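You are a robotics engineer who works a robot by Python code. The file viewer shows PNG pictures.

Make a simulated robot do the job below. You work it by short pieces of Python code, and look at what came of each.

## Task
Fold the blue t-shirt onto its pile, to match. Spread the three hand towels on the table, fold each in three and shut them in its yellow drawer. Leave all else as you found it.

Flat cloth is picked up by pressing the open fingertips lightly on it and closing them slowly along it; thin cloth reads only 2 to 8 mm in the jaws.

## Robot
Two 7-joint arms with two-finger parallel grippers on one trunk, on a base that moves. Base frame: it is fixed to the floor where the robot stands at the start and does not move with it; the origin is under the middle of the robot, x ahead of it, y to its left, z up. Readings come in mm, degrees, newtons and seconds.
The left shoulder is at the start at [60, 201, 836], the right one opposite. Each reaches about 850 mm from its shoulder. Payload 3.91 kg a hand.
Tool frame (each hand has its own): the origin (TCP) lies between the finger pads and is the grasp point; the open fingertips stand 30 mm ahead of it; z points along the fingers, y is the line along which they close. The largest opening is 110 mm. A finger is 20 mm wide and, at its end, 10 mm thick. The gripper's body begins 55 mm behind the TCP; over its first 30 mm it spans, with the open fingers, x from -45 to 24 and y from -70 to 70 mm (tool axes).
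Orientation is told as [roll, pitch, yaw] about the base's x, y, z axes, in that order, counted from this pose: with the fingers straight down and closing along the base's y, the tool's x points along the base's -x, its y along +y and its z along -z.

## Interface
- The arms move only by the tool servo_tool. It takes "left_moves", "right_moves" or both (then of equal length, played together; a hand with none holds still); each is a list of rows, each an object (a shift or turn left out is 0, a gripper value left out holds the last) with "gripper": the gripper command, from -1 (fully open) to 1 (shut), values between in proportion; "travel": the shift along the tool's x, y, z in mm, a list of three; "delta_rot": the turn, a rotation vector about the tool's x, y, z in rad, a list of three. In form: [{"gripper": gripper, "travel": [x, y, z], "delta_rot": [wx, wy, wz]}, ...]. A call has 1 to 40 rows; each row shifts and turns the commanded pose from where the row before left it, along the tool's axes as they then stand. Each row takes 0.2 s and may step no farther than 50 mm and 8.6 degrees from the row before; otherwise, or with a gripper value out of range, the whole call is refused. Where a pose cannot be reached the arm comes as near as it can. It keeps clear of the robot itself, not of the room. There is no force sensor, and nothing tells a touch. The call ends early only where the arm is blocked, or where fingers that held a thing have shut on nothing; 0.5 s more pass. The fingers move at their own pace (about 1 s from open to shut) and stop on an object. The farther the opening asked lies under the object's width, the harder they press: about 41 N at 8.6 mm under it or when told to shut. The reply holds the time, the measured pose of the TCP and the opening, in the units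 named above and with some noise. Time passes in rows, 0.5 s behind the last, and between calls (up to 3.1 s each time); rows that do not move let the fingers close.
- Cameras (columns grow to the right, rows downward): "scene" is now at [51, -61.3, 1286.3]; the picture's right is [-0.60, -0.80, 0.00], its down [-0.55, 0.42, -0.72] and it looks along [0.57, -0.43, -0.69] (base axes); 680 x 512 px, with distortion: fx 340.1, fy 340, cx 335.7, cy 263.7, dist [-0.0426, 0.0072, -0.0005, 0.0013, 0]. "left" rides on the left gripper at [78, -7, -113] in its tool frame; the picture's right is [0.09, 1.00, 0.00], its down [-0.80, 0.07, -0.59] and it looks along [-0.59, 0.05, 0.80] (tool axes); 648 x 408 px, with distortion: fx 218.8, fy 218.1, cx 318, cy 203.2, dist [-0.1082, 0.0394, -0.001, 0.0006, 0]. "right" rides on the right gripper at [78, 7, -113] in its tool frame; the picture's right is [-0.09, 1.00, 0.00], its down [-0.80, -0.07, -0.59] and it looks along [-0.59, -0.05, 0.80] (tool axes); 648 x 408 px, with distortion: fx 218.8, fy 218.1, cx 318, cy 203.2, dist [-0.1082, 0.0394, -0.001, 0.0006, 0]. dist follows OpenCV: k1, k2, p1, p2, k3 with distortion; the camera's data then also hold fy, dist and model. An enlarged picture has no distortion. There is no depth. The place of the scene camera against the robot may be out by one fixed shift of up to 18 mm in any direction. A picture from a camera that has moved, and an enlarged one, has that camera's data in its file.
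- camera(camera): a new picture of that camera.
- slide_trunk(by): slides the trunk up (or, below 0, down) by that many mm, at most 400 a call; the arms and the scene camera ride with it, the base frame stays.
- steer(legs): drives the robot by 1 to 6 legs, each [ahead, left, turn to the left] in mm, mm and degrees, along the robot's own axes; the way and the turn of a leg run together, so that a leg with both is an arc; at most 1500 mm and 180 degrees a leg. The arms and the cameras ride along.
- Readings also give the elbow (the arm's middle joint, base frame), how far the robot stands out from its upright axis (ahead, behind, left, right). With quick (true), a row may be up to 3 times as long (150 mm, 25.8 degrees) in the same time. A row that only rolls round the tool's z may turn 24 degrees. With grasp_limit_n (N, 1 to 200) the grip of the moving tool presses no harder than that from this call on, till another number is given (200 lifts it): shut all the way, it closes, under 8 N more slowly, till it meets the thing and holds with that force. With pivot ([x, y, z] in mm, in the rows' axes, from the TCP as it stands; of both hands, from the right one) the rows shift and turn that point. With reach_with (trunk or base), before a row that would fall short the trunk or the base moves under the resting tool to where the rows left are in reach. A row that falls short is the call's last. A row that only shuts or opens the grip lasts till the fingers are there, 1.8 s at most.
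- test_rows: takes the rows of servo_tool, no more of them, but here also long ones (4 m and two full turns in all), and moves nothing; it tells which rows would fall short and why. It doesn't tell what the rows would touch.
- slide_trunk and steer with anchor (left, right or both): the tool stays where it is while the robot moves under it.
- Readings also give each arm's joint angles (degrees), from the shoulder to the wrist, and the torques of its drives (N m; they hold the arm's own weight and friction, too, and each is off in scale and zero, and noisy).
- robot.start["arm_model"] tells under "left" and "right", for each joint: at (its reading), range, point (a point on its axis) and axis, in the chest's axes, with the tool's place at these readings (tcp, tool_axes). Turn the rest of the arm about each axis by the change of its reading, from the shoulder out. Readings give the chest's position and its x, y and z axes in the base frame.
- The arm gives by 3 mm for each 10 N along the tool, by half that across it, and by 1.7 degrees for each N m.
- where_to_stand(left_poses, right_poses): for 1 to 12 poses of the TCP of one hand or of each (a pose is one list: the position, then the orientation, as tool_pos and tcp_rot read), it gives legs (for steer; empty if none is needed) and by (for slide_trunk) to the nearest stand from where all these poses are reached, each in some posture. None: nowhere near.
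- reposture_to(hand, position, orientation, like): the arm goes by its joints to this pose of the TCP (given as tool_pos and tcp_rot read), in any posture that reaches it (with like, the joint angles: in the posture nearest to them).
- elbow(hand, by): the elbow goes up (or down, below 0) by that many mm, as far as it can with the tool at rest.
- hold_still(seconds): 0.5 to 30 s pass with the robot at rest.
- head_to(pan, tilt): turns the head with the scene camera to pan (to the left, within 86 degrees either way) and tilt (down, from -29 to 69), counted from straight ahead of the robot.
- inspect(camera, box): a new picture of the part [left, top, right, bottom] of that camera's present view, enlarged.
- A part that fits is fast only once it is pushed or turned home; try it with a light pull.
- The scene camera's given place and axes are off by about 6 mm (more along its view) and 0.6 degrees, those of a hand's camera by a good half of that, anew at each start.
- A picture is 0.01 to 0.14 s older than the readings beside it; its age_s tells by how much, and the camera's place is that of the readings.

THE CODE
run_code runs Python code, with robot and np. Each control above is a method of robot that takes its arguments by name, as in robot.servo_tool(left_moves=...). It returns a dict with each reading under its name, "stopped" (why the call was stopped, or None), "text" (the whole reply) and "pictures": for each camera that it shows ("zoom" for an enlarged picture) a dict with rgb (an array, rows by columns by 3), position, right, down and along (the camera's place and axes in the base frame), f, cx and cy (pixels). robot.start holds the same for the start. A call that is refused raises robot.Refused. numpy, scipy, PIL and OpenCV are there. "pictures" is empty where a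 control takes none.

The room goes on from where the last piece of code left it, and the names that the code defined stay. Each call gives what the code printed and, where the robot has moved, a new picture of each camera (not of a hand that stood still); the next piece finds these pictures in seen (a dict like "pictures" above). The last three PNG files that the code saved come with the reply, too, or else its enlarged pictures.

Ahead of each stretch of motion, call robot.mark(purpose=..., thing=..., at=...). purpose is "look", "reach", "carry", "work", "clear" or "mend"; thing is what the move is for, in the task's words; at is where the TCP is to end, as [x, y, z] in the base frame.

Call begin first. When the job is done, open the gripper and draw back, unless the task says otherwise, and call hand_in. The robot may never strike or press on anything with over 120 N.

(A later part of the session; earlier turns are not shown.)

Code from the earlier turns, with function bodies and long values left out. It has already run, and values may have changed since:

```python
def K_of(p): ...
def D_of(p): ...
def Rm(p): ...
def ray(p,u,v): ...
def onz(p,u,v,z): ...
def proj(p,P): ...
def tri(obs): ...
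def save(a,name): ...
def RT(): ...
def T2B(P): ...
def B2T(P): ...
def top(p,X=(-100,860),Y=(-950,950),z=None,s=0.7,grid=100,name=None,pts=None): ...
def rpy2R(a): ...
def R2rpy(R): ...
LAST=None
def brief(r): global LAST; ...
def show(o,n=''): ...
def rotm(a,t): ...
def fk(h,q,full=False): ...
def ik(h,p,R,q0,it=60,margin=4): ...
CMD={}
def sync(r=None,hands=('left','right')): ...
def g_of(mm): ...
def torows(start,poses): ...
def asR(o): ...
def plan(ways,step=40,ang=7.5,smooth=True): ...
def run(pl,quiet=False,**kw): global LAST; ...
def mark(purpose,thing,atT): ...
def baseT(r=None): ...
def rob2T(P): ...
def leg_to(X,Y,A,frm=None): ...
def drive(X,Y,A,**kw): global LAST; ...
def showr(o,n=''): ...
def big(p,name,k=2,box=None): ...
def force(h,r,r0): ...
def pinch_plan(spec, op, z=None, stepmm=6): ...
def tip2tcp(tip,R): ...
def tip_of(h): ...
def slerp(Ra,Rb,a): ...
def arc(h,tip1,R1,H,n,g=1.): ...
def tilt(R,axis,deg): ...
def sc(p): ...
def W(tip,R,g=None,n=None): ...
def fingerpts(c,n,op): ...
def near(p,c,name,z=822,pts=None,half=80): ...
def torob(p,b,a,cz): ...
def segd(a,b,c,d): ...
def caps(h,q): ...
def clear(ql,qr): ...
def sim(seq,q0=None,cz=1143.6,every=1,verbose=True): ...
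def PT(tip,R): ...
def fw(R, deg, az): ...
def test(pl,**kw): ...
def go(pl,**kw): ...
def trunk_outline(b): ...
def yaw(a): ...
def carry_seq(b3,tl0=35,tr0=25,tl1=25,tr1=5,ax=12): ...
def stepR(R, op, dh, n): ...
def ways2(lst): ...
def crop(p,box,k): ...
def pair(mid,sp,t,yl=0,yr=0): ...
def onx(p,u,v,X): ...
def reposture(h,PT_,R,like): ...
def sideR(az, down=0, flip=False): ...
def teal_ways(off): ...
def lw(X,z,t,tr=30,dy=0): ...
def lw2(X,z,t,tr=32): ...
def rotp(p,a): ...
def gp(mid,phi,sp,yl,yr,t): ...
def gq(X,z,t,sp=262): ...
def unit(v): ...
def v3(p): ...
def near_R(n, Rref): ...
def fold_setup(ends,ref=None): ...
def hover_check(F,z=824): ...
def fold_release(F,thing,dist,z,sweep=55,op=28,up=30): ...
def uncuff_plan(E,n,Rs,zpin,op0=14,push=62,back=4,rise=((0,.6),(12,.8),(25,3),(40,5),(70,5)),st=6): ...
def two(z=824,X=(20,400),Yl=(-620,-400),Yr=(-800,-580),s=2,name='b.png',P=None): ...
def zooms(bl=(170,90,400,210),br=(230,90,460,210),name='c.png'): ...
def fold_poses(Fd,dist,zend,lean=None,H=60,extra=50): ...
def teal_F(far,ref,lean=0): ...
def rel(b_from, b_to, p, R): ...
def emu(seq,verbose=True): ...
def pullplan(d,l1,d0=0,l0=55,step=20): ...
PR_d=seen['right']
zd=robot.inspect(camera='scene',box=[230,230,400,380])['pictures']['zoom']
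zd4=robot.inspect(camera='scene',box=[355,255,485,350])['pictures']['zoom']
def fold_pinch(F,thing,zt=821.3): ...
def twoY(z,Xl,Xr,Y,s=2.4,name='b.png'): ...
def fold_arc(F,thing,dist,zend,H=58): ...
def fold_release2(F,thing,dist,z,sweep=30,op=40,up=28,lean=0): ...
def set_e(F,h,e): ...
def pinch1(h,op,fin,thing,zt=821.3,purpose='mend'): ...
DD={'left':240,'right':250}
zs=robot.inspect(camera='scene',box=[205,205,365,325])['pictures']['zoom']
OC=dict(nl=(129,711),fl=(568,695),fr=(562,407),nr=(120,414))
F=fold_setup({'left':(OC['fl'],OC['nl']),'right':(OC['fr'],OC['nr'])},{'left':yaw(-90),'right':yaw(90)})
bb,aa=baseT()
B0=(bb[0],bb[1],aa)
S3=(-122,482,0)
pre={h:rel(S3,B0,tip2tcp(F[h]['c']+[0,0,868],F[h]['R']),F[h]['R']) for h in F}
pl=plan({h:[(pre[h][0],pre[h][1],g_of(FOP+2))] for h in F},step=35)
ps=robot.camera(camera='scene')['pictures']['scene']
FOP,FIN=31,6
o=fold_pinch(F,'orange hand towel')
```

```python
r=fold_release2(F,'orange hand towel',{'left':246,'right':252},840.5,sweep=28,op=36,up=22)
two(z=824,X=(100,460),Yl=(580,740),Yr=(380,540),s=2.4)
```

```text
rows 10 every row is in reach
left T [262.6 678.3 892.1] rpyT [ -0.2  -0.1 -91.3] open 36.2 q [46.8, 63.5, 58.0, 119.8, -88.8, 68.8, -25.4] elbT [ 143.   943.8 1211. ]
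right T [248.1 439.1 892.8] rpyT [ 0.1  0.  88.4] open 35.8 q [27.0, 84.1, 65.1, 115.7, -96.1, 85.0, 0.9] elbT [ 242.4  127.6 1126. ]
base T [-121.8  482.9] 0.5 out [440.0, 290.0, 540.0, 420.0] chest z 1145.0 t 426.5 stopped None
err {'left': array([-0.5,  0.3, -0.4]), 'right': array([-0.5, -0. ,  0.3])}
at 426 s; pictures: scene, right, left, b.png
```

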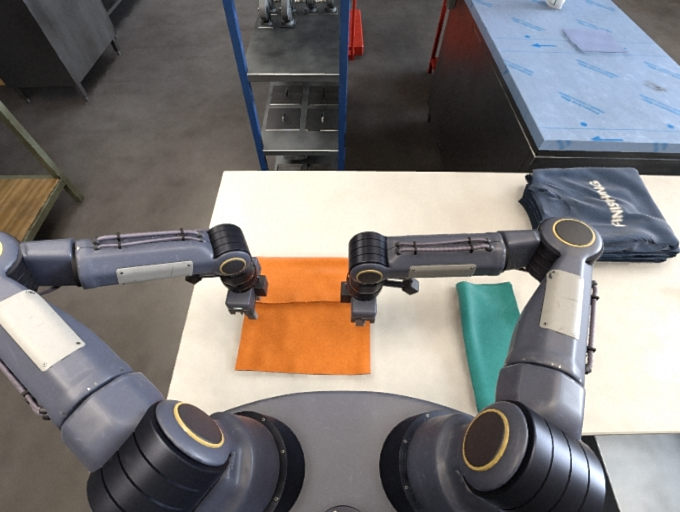

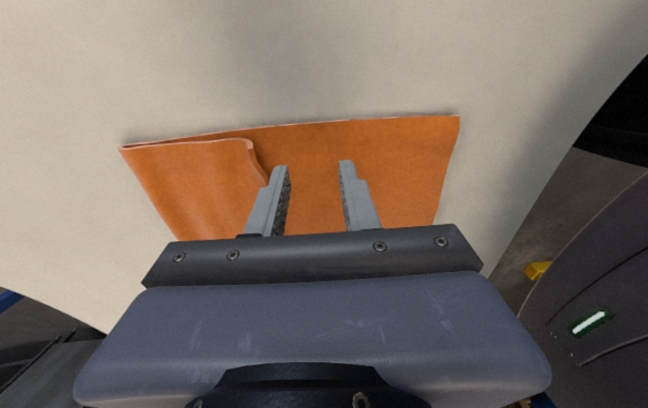

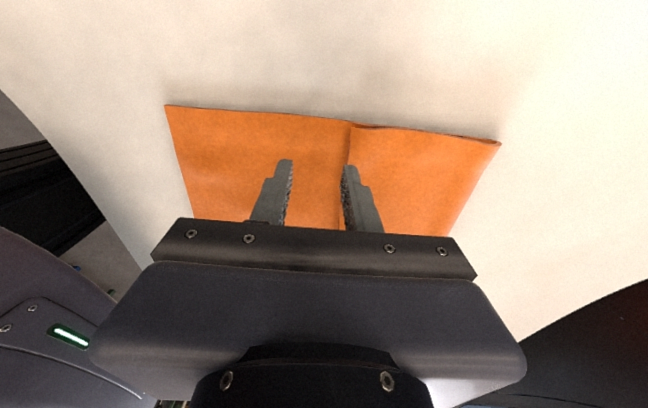

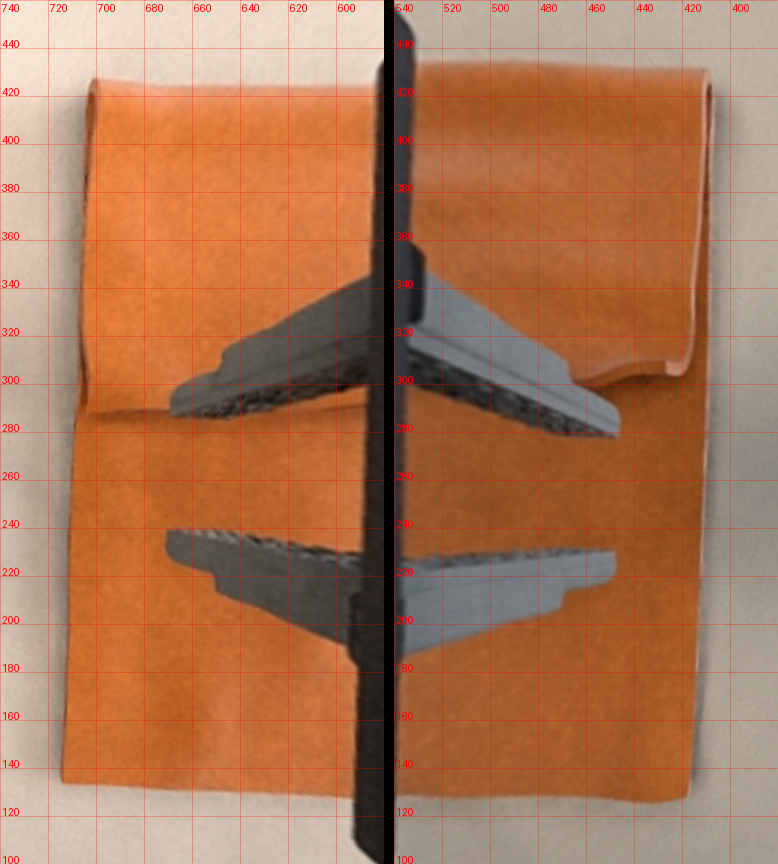

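```python
F=fold_setup({'left':((134,714),(426,703)),'right':((123,417),(427,409))})
b0,a0=baseT();DX=np.array([-106.,0,0])
pl=plan({h:[W(F[h]['c']-DX+[0,0,852],F[h]['R'],g_of(FOP+2),2)] for h in F},step=25)
mark('reach','orange hand towel',F['left']['c']+[0,0,880]);r=go(pl,quiet=True)
r=drive(b0[0]+DX[0],b0[1],a0)
hover_check(F);print({h:F[h]['c'] for h in F})
two(z=824,X=(100,460),Yl=(580,740),Yr=(380,540),s=2.4)
```

```text
rows 2 every row is in reach
left T [158.8 688.1 882.6] rpyT [  0.2  -0.1 -91.7] open 33.4 q [48.5, 63.7, 56.7, 120.3, -90.8, 67.2, -26.5] elbT [  35.2  949.4 1208. ]
right T [150.1 441.8 882.3] rpyT [ 0.  0. 88.] open 32.6 q [26.7, 85.0, 63.5, 114.8, -97.5, 83.9, 1.3] elbT [ 144.7  131.3 1121. ]
base T [-216.8  481.2] 0.6 out [440.0, 290.0, 540.0, 420.0] chest z 1145.1 t 429.0 stopped None
{'left': array([154.6, 688.3,   0. ]), 'right': array([145.4, 441.3,   0. ])}
at 429 s; pictures: scene, right, left, a.png, b.png
```

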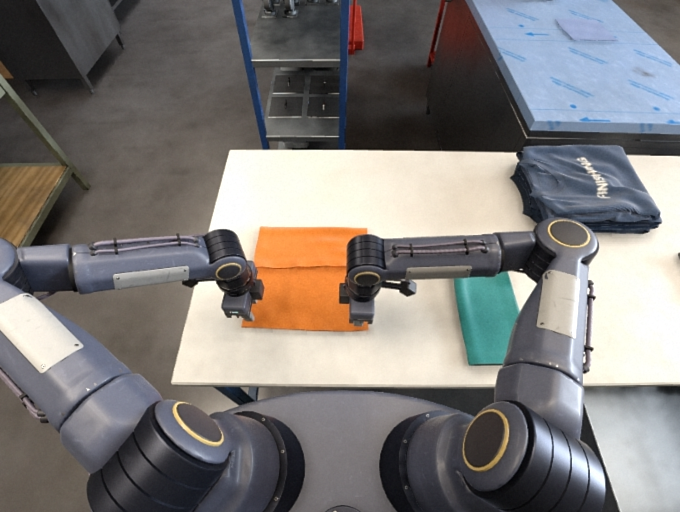

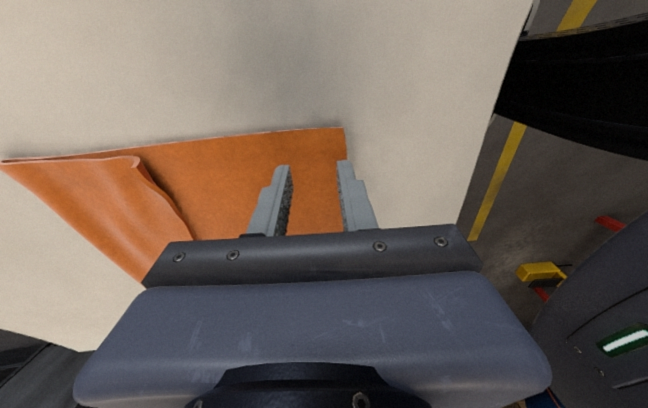

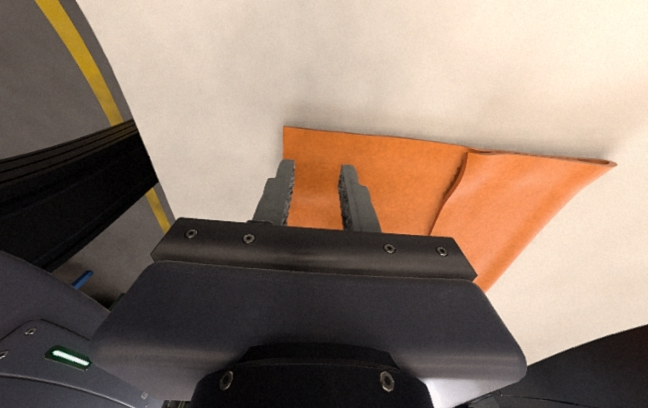

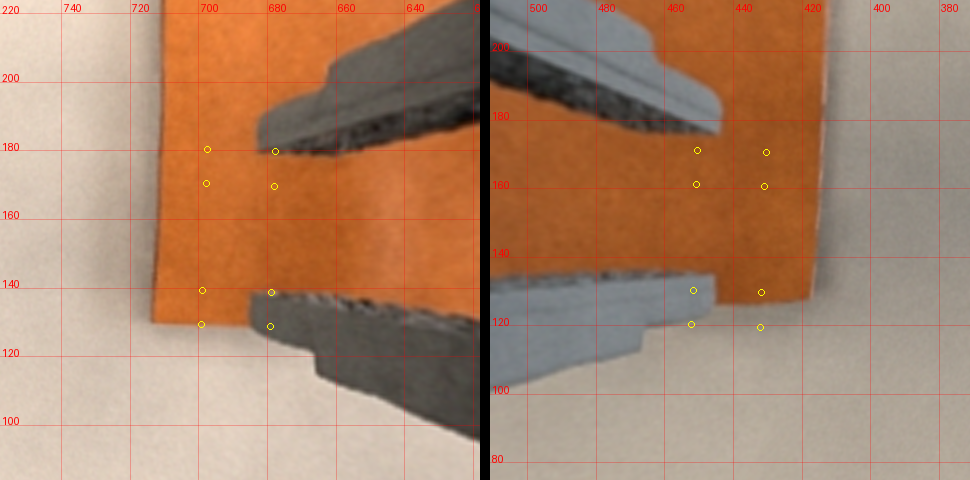

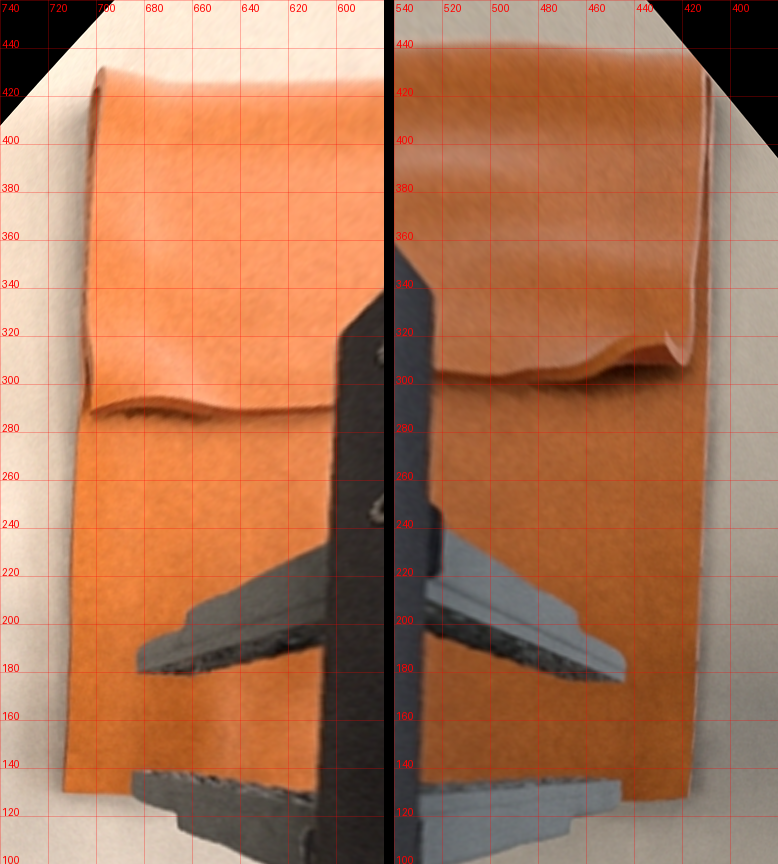

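```python
set_e(F,'left',(129.5,688));set_e(F,'right',(122.5,441.5));DD={'left':247,'right':256}
o=fold_pinch(F,'orange hand towel')
if o>2: r=fold_arc(F,'orange hand towel',DD,846,H=62);print(r['left_opening'],r['right_opening'])
two(z=826,X=(240,460),Yl=(580,740),Yr=(380,540),s=3);zooms()
```

```text
rows 5 every row is in reach
openings 3.4 4.6
rows 15 every row is in reach
left T [376.2 679.8 875.9] rpyT [  0.    0.2 -92. ] open 2.9 q [27.5, 77.1, 55.3, 68.0, -80.7, 75.5, -56.3] elbT [ 127.1  854.8 1161. ]
right T [378.7 434.1 876.1] rpyT [ 0.3  0.1 88. ] open 2.4 q [14.2, 88.7, 64.7, 61.2, -90.4, 83.2, -39.8] elbT [ 170.2  203.3 1120. ]
base T [-216.9  481.2] 0.6 out [660.0, 290.0, 450.0, 350.0] chest z 1141.5 t 435.2 stopped None
err {'left': array([-0.2, -0.3, -0.1]), 'right': array([0.4, 0.7, 0.1])}
2.9 2.4
at 435 s; pictures: scene, right, left, b.png, c.png
```

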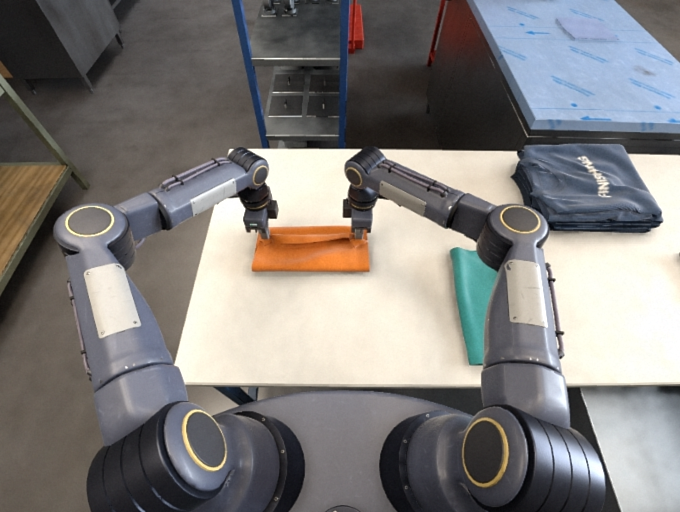

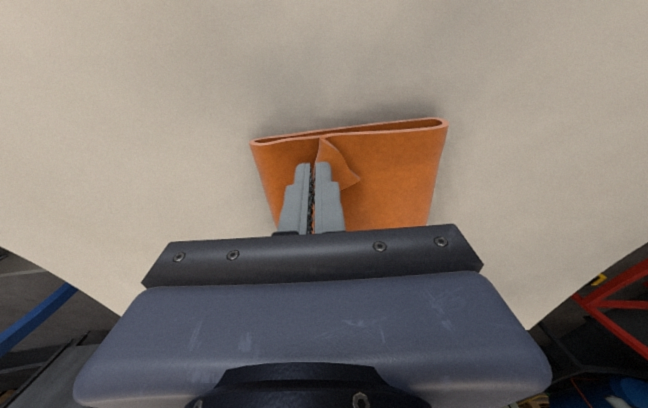

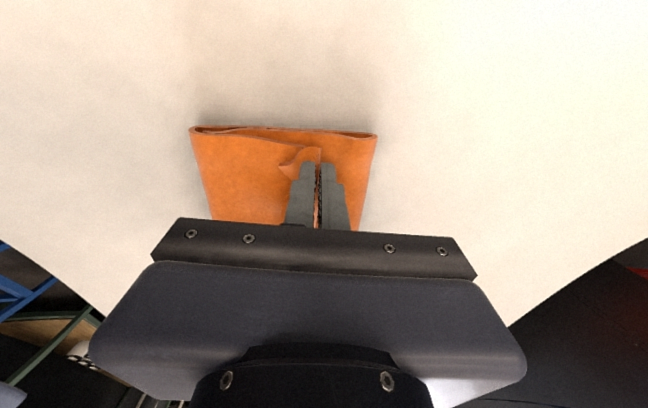

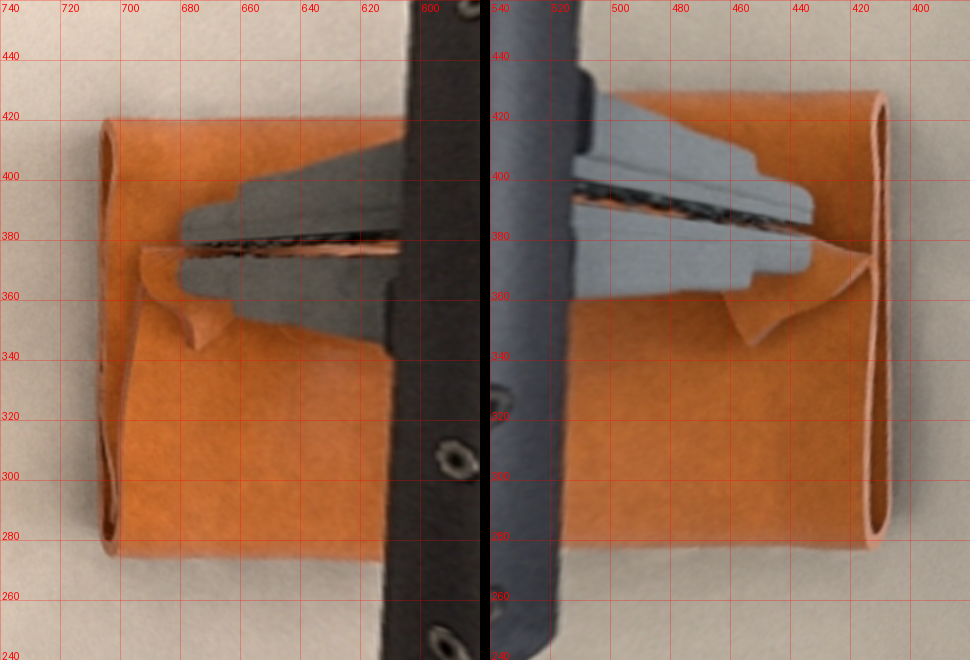

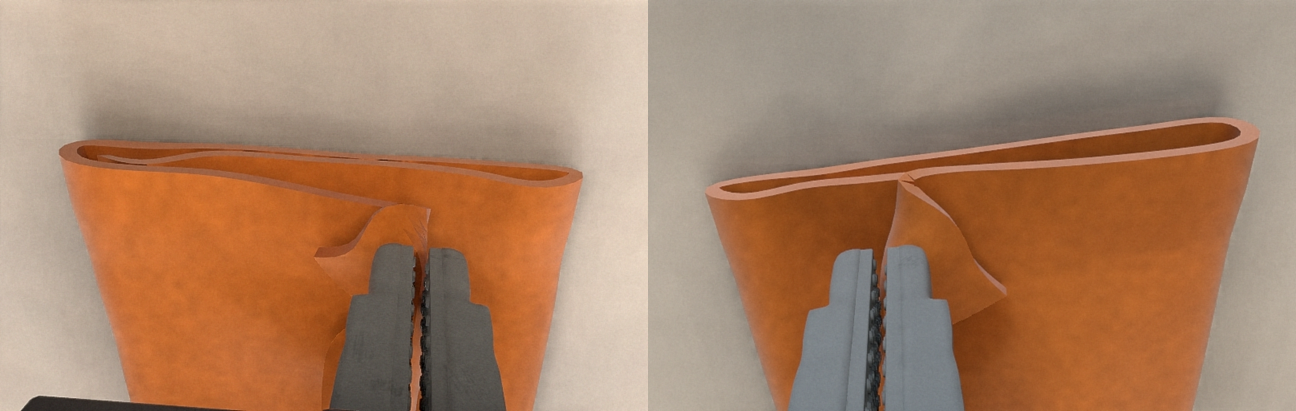

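```python
def ony(p,u,v,Y):
    o,d=ray(p,u,v);o=B2T(o);d=RT().T@d;return o+d*(Y-o[1])/d[1]
show([(sc(zd4),546,325),(PR_d,1054/2,272/2),(sc(zd),231,399)],'wall top')
for uv in[(545,330),(76,106),(484,407),(30,185),(500,443),(583,355)]: print(uv,ony(sc(zd4),*uv,-97.5),ony(sc(zd4),*uv,-83.5))
print('floor corner',ony(PR_d,957/2,229/2,-101.5),'floor/front line',onx(sc(zd4),560,225,-252))
r=fold_release2(F,'orange hand towel',DD,844,sweep=28,op=38,up=24,lean=10)
two(z=828,X=(240,460),Yl=(580,740),Yr=(380,540),s=3);zooms((130,90,360,210),(270,90,500,210))
zs=robot.inspect(camera='scene',box=[235,195,385,295])['pictures']['zoom'];save(zs['rgb'],'a.png')
```

```text
wall top [-253.3  -99.6  735.3] [3.3, 2.1, 1.5] base [ 291.8 -242.7  735.3]
(545, 330) [-257.3  -97.5  734. ] [-254.   -83.5  758.9]
(76, 106) [ 10.1 -97.5 732.7] [  5.4 -83.5 757.6]
(484, 407) [-257.1  -97.5  624.1] [-253.9  -83.5  652.2]
(30, 185) [ 30.6 -97.5 619.7] [ 25.3 -83.5 648. ]
(500, 443) [-276.3  -97.5  591.6] [-272.5  -83.5  620.7]
(583, 355) [-279.4  -97.5  727.7] [-275.5  -83.5  752.7]
floor corner [-251.7 -101.5  625.8] floor/front line [-252.  -199.5  669.9]
rows 10 every row is in reach
left T [432.9 677.9 901.4] rpyT [ 10.    0.  -91.9] open 37.9 q [25.1, 78.0, 58.0, 61.6, -86.1, 70.6, -58.3] elbT [ 134.5  841.4 1164. ]
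right T [434.4 432.1 901.9] rpyT [-9.9  0.2 88.3] open 37.7 q [11.6, 88.3, 66.1, 55.1, -97.1, 78.4, -42.9] elbT [ 173.6  215.9 1132. ]
base T [-216.9  481.2] 0.5 out [700.0, 290.0, 430.0, 340.0] chest z 1145.8 t 438.4 stopped None
err {'left': array([ 0.7, -0.5, -0.3]), 'right': array([0.3, 0.6, 0.2])}
at 438 s; pictures: scene, right, left, b.png, c.png, a.png
```

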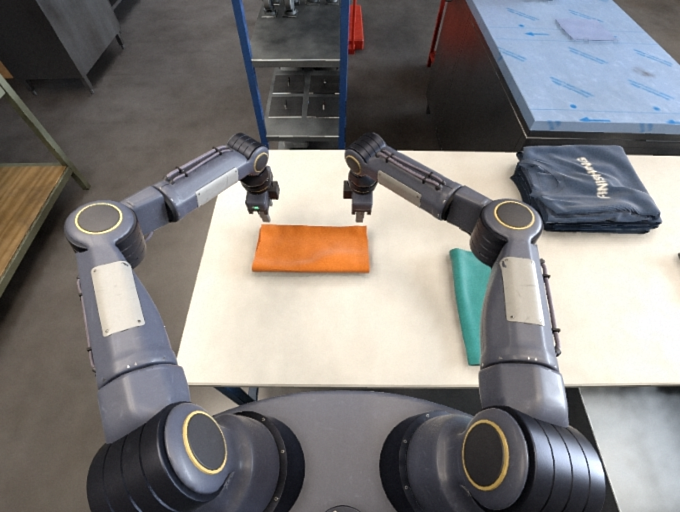

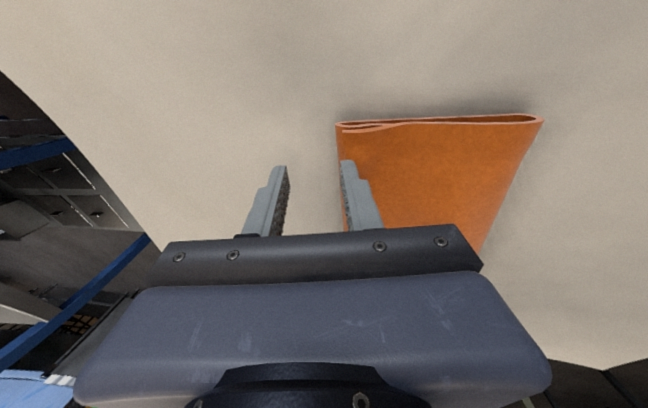

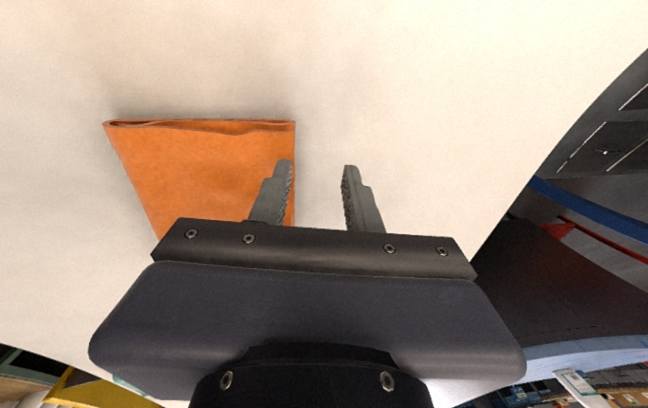

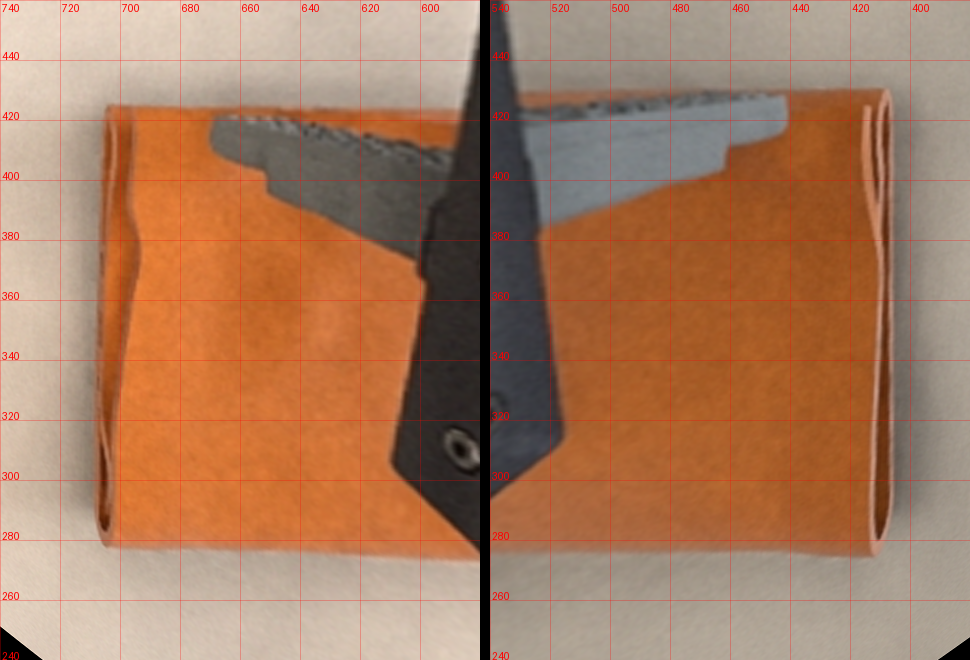

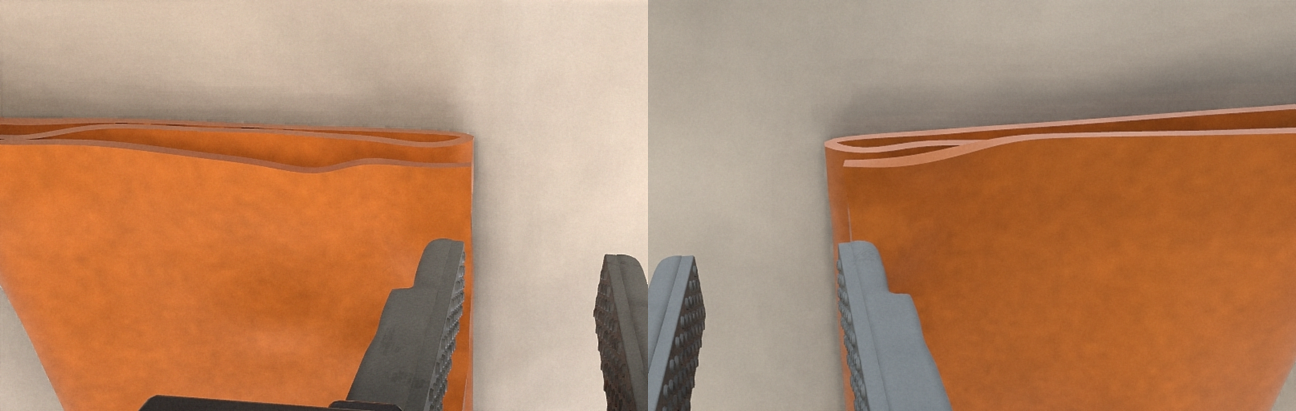

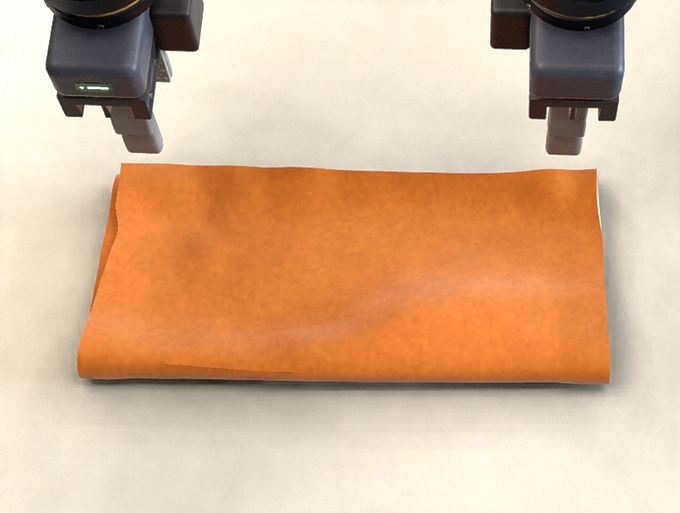

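```python
def carry_setup(E,n):
    n=unit(v3(n));return {h:dict(e=v3(E[h]),n=n,R=near_R(n,CMD[h][1])) for h in E}
def carry_pinch(K,thing,op=44,fin=13,zt=827.7):
    c={h:K[h]['e']+K[h]['n']*(fin+op/2) for h in K}
    mark('reach',thing,c['left']+[0,0,zt+30])
    go(plan({h:[W(c[h]+[0,0,zt+22],K[h]['R'],g_of(op),2),W(c[h]+[0,0,zt],K[h]['R'],None,4)] for h in K},step=25),quiet=True)
    print('press',{h:round(B2T(LAST[h+'_tool_pos'])[2]-CMD[h][0][2],1) for h in K})
    r=run(pinch_plan({h:K[h]['n']*(op/2-6) for h in K},op,stepmm=6),quiet=True);print(r['left_opening'],r['right_opening']);return r
K=carry_setup({'left':(424,673),'right':(425,440)},(-1,0.0))
r=carry_pinch(K,'orange hand towel')
zooms((200,90,430,210),(200,90,430,210))
```

```text
rows 7 every row is in reach
press {'left': np.float64(2.2), 'right': np.float64(2.4)}
10.8 6.2
at 443 s; pictures: scene, right, left, c.png
```

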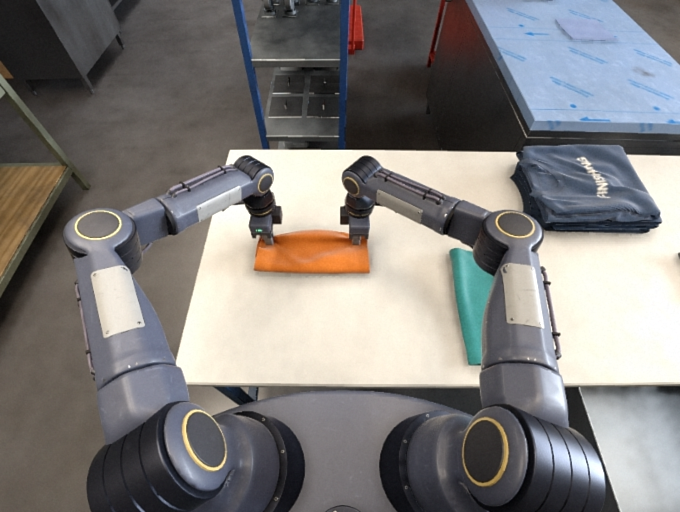

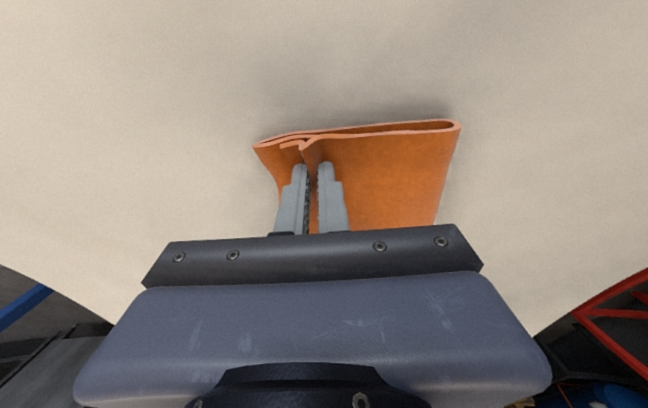

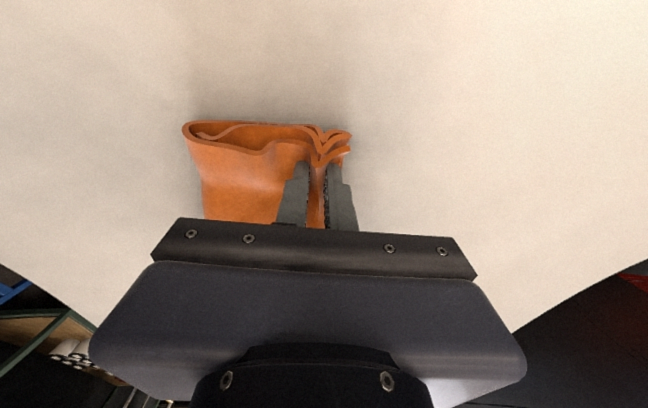

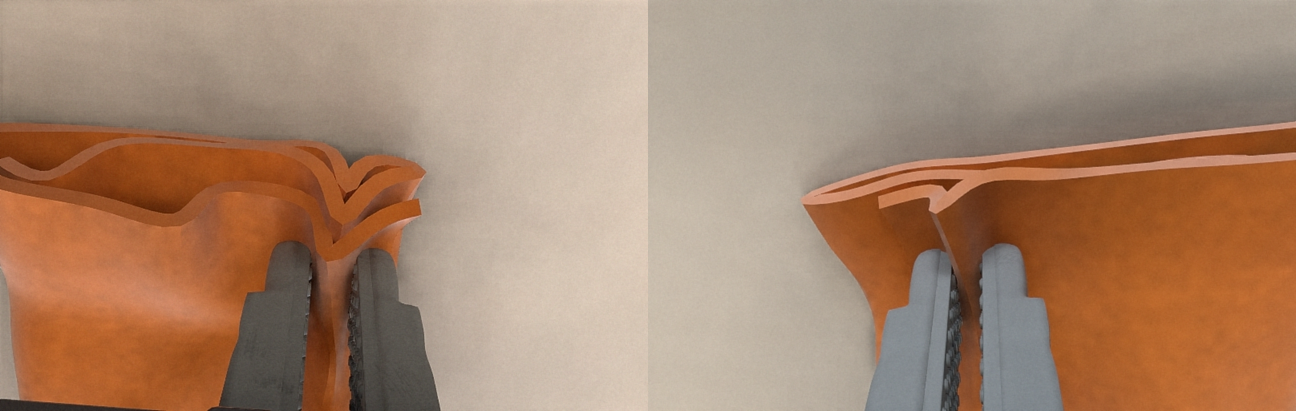

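```python
pl=plan({h:[(CMD[h][0]+[-6,0,30],None,None,3)] for h in K});mark('carry','orange hand towel',pl['left'][-1][0]);r=go(pl)
zooms((200,90,430,210),(200,90,430,210))
```

```text
rows 3 every row is in reach
left T [367.1 672.1 887.8] rpyT [  0.1   0.  -90.2] open 10.8 q [28.3, 76.6, 57.2, 71.1, -81.8, 76.6, -52.1] elbT [ 124.7  859.3 1166. ]
right T [368.4 440.1 887.6] rpyT [-0.2 -0.2 90.1] open 6.0 q [15.2, 88.9, 67.0, 64.8, -92.3, 84.6, -39.2] elbT [ 168.8  197.6 1122. ]
base T [-217.   481.2] 0.5 out [650.0, 290.0, 450.0, 360.0] chest z 1145.9 t 443.9 stopped None
err {'left': array([ 0.1, -0.9,  0.1]), 'right': array([ 0.4,  0.1, -0.1])}
at 444 s; pictures: scene, right, left, c.png
```

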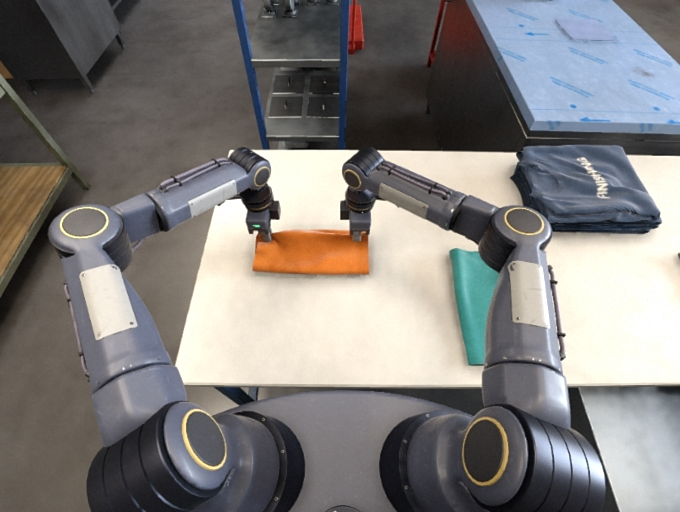

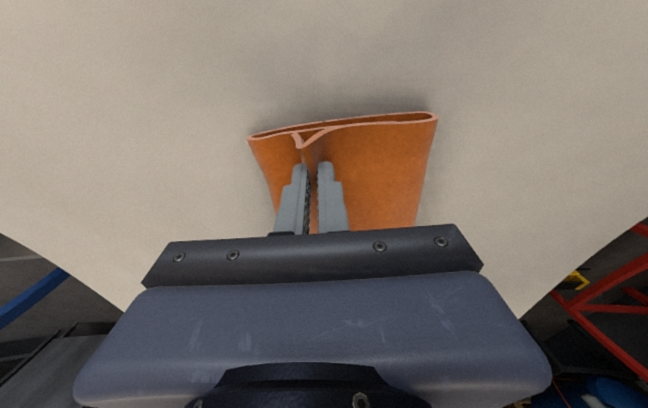

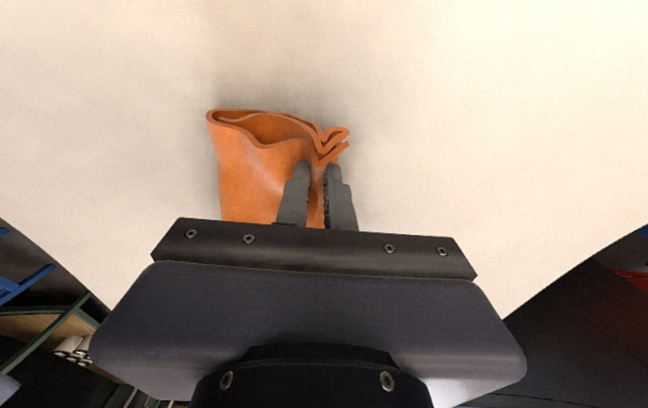

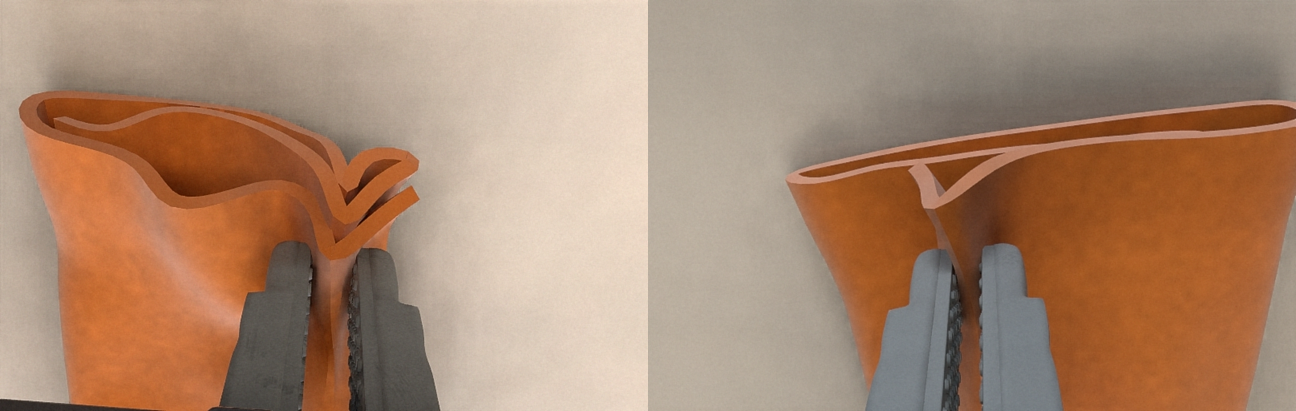

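```python
h='right';e=K[h]['e'];n=K[h]['n'];R=K[h]['R'];op=60;c=e+n*(13+op/2)
pl=plan({h:[W(e+n*52+[0,0,837],R,None,3),W(c+[0,0,834],R,g_of(op),5)],'left':[(CMD['left'][0]+[5,0,-16],None,None),(None,None,None)]},step=20)
mark('mend','orange hand towel',c+[0,0,858]);r=go(pl)
zooms((200,90,430,210),(200,90,430,210));two(z=828,X=(240,460),Yl=(580,740),Yr=(380,540),s=3)
```

```text
rows 8 every row is in reach
left T [372.2 672.2 871.5] rpyT [  0.1   0.  -90.2] open 10.8 q [27.8, 78.4, 56.0, 68.9, -82.4, 75.3, -53.0] elbT [ 128.4  854.2 1157. ]
right T [382.3 440.3 864.5] rpyT [ 0.2  0.  90.2] open 60.0 q [13.6, 91.3, 65.3, 58.8, -92.3, 82.5, -42.7] elbT [ 170.6  211.8 1112. ]
base T [-216.9  481.2] 0.5 out [660.0, 290.0, 450.0, 340.0] chest z 1146.0 t 445.8 stopped None
err {'right': array([0.3, 0.3, 0.5]), 'left': array([ 0.2, -0.8, -0.2])}
at 446 s; pictures: scene, right, left, c.png, b.png
```

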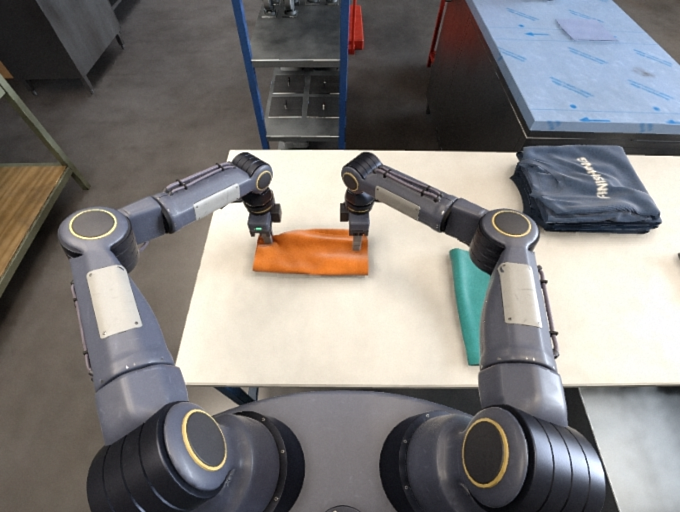

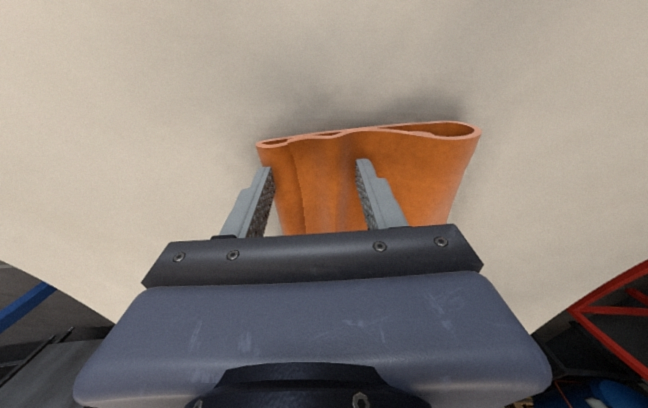

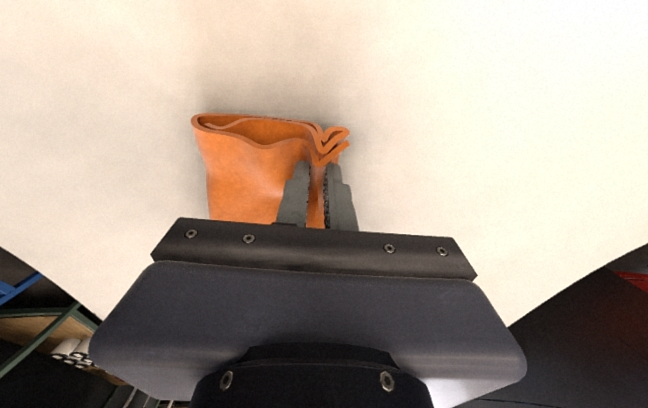

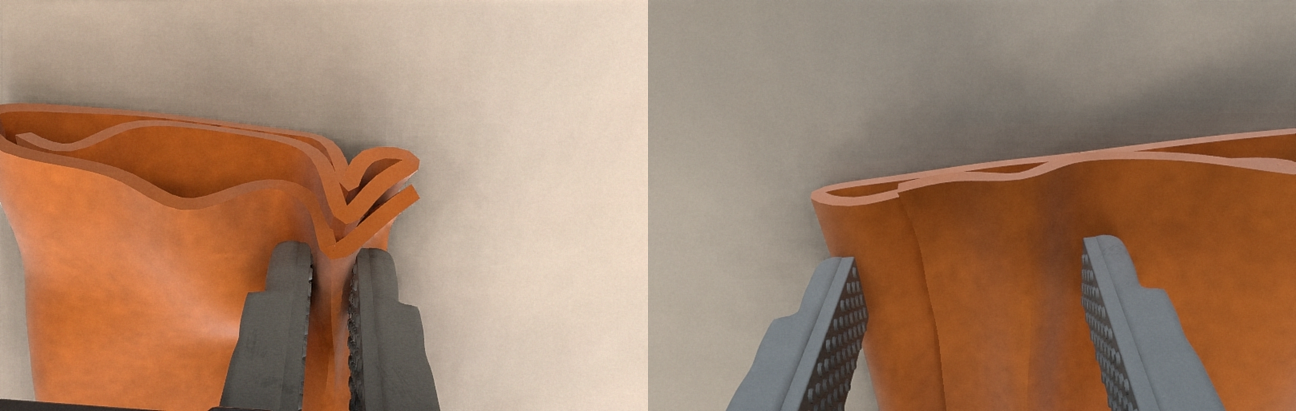

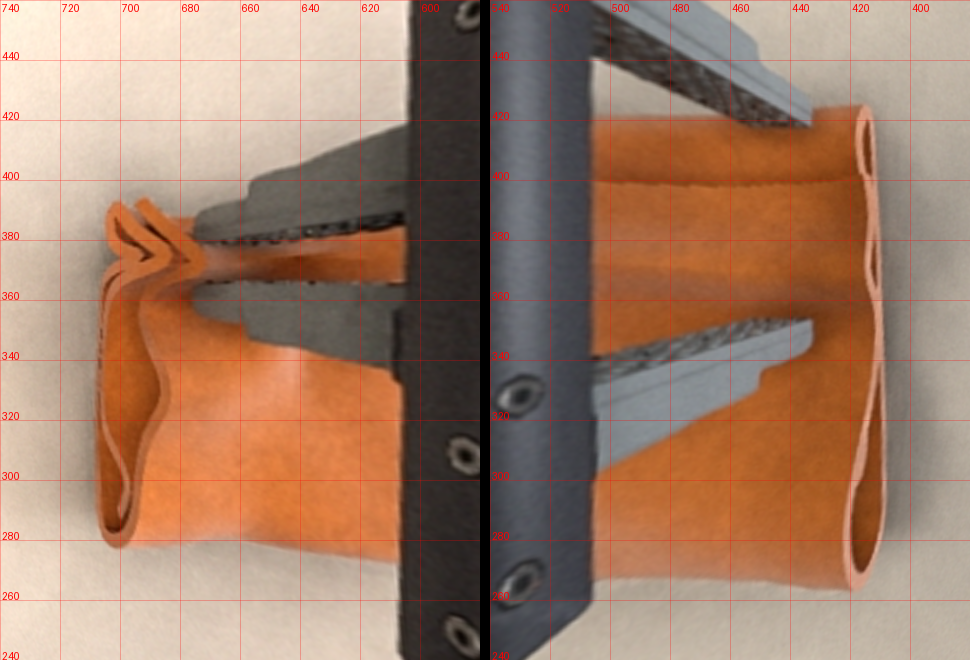

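```python
def pinch_tilt(Pi,n,R,op0,drop,st=6):
    """inner fingertip centre Pi stays; the outer finger (on the -n side) is `drop` lower"""
    az=np.degrees(np.arctan2(n[1],n[0]));o=[]
    for op in list(np.arange(op0,17.9,-st))+[0,0,0]:
        oo=max(op,12);al=np.arcsin(drop/(max(op,26)+10));Rt=fw(R,np.degrees(al),az)
        tip=Pi-(n*np.cos(al)+np.array([0,0,np.sin(al)]))*(oo+10)/2
        o.append((tip2tcp(tip,Rt),Rt,g_of(op)))
    return o
Pi=np.array([419-12-58-5,442,827.6]);o=pinch_tilt(Pi,K['right']['n'],K['right']['R'],58,2.8)
pa=plan({'right':[(o[0][0]+[0,0,8],o[0][1],o[0][2],1),(o[0][0],o[0][1],None,3)]})
mark('mend','orange hand towel',o[-1][0]);r=go({'right':pa['right']+o})
zooms((200,90,430,210),(200,90,430,210))
```

```text
rows 14 every row is in reach
left T [372.1 672.1 871.5] rpyT [  0.1   0.  -90.2] open 10.8 q [27.8, 78.4, 56.0, 68.9, -82.4, 75.3, -53.0] elbT [ 128.4  854.2 1156. ]
right T [358.4 442.3 859. ] rpyT [ 4.3  0.1 89.9] open 11.8 q [14.5, 91.8, 65.4, 61.3, -90.3, 85.2, -40.8] elbT [ 169.9  207.4 1107. ]
base T [-216.9  481.2] 0.5 out [650.0, 290.0, 450.0, 350.0] chest z 1145.2 t 449.3 stopped None
err {'right': array([1.1, 0.3, 2.3])}
at 449 s; pictures: scene, right, c.png
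```

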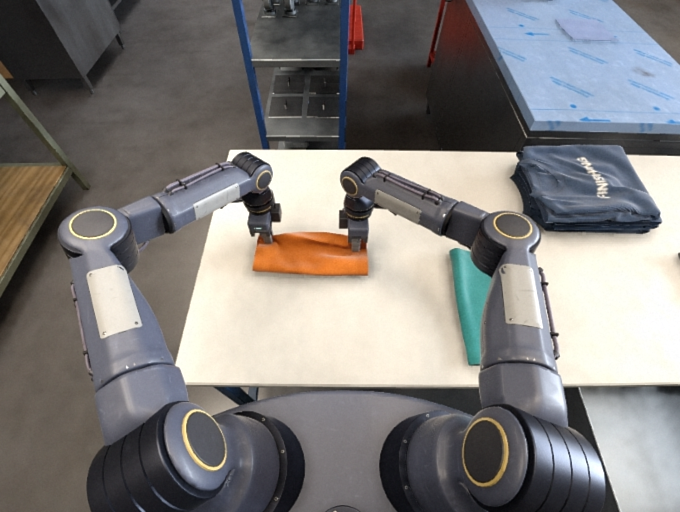

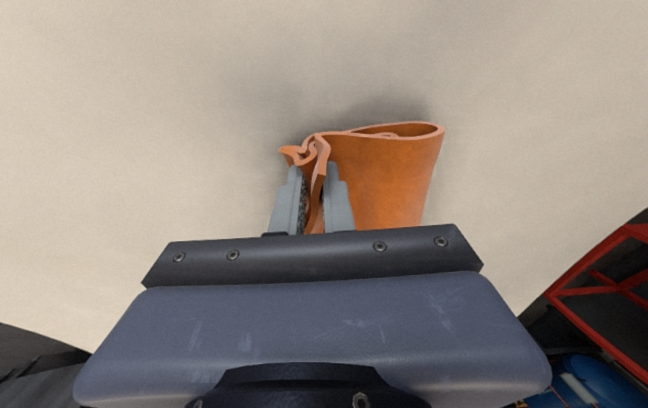

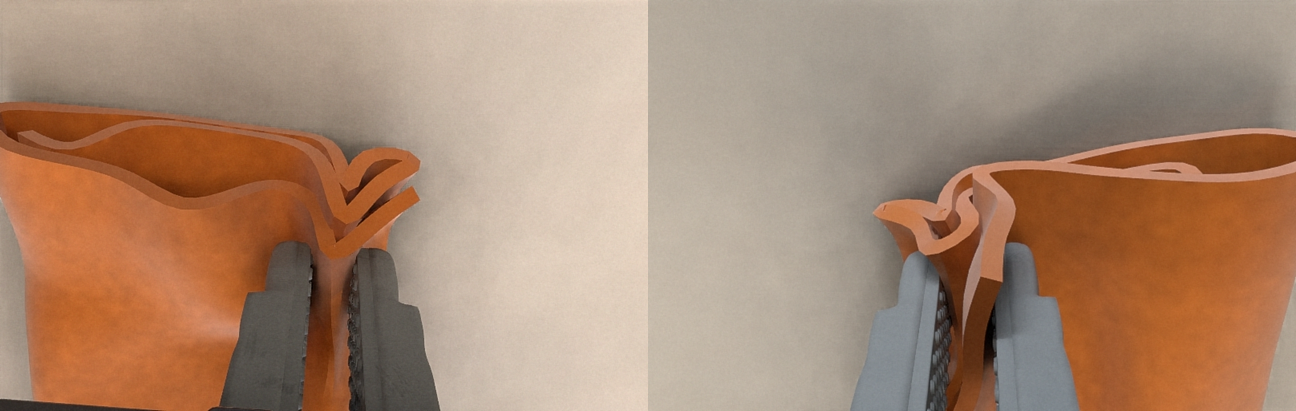

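```python
RL0,RR0=yaw(-90),yaw(90)
b0,a0=baseT()
pl=plan({'left':[W((350,672,880),RL0),W((295,650,945),RL0),W((232,b0[1]+117,968),RL0)],
         'right':[W((342,441,878),RR0),W((288,418,943),RR0),W((228,b0[1]-116,966),RR0)]},step=30)
mark('carry','orange hand towel',pl['left'][-1][0]);r=go(pl)
```

```text
rows 8 every row is in reach
left T [232.2 597.3 997.8] rpyT [  0.    0.  -90.2] open 10.8 q [28.1, 60.0, 65.4, 102.9, -72.5, 80.2, -26.4] elbT [  92.9  873.3 1257. ]
right T [228.2 365.6 996.1] rpyT [ 0.2  0.1 89.9] open 11.0 q [33.9, 70.2, 77.4, 104.7, -81.3, 92.0, -22.0] elbT [ 108.5   76.8 1192. ]
base T [-216.9  481.2] 0.6 out [510.0, 290.0, 460.0, 470.0] chest z 1144.9 t 451.5 stopped None
err {'left': array([ 0.2, -0.9, -0.2]), 'right': array([0.2, 0.4, 0.1])}
at 452 s; pictures: scene, right, left
```

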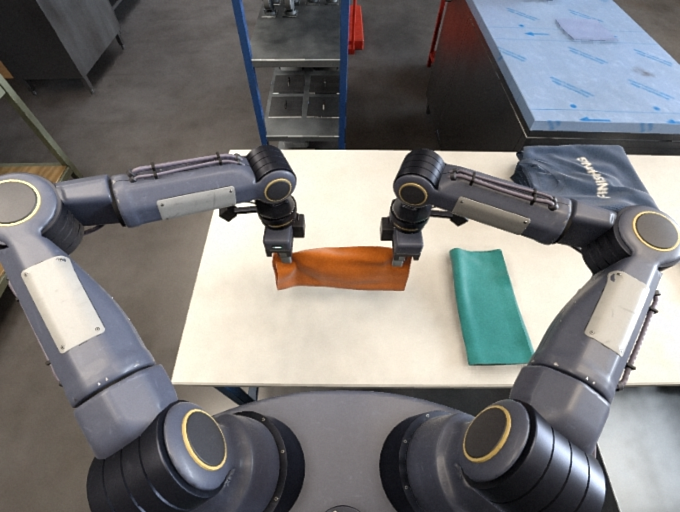

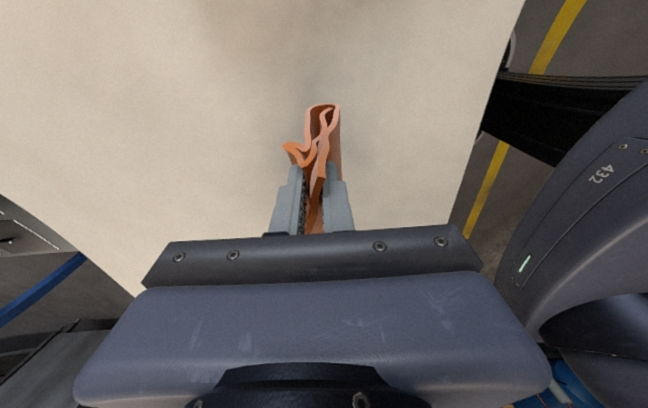

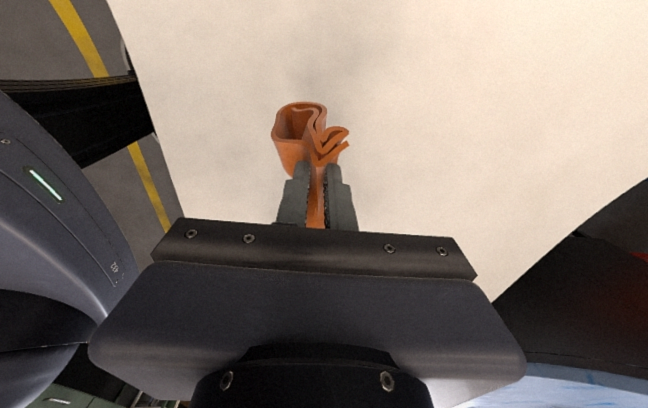

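```python
SDR=(-632,-430,0)
mark('carry','orange hand towel',np.array([-80,-313,670.]));r=drive(*SDR)
```

```text
left T [-191.  -288.8  997.6] rpyT [  0.1   0.1 -91.2] open 10.8 q [28.1, 60.1, 65.3, 102.9, -72.5, 80.2, -26.3] elbT [-324.4  -10.3 1256. ]
right T [-199.2 -520.8  995.6] rpyT [ 0.1  0.1 88.8] open 11.0 q [33.9, 70.2, 77.3, 104.6, -81.4, 92.0, -22.2] elbT [-325.  -805.6 1192. ]
base T [-645.3 -393.8] -0.1 out [510.0, 290.0, 460.0, 470.0] chest z 1144.9 t 456.7 stopped None
at 457 s; pictures: scene, right, left
```

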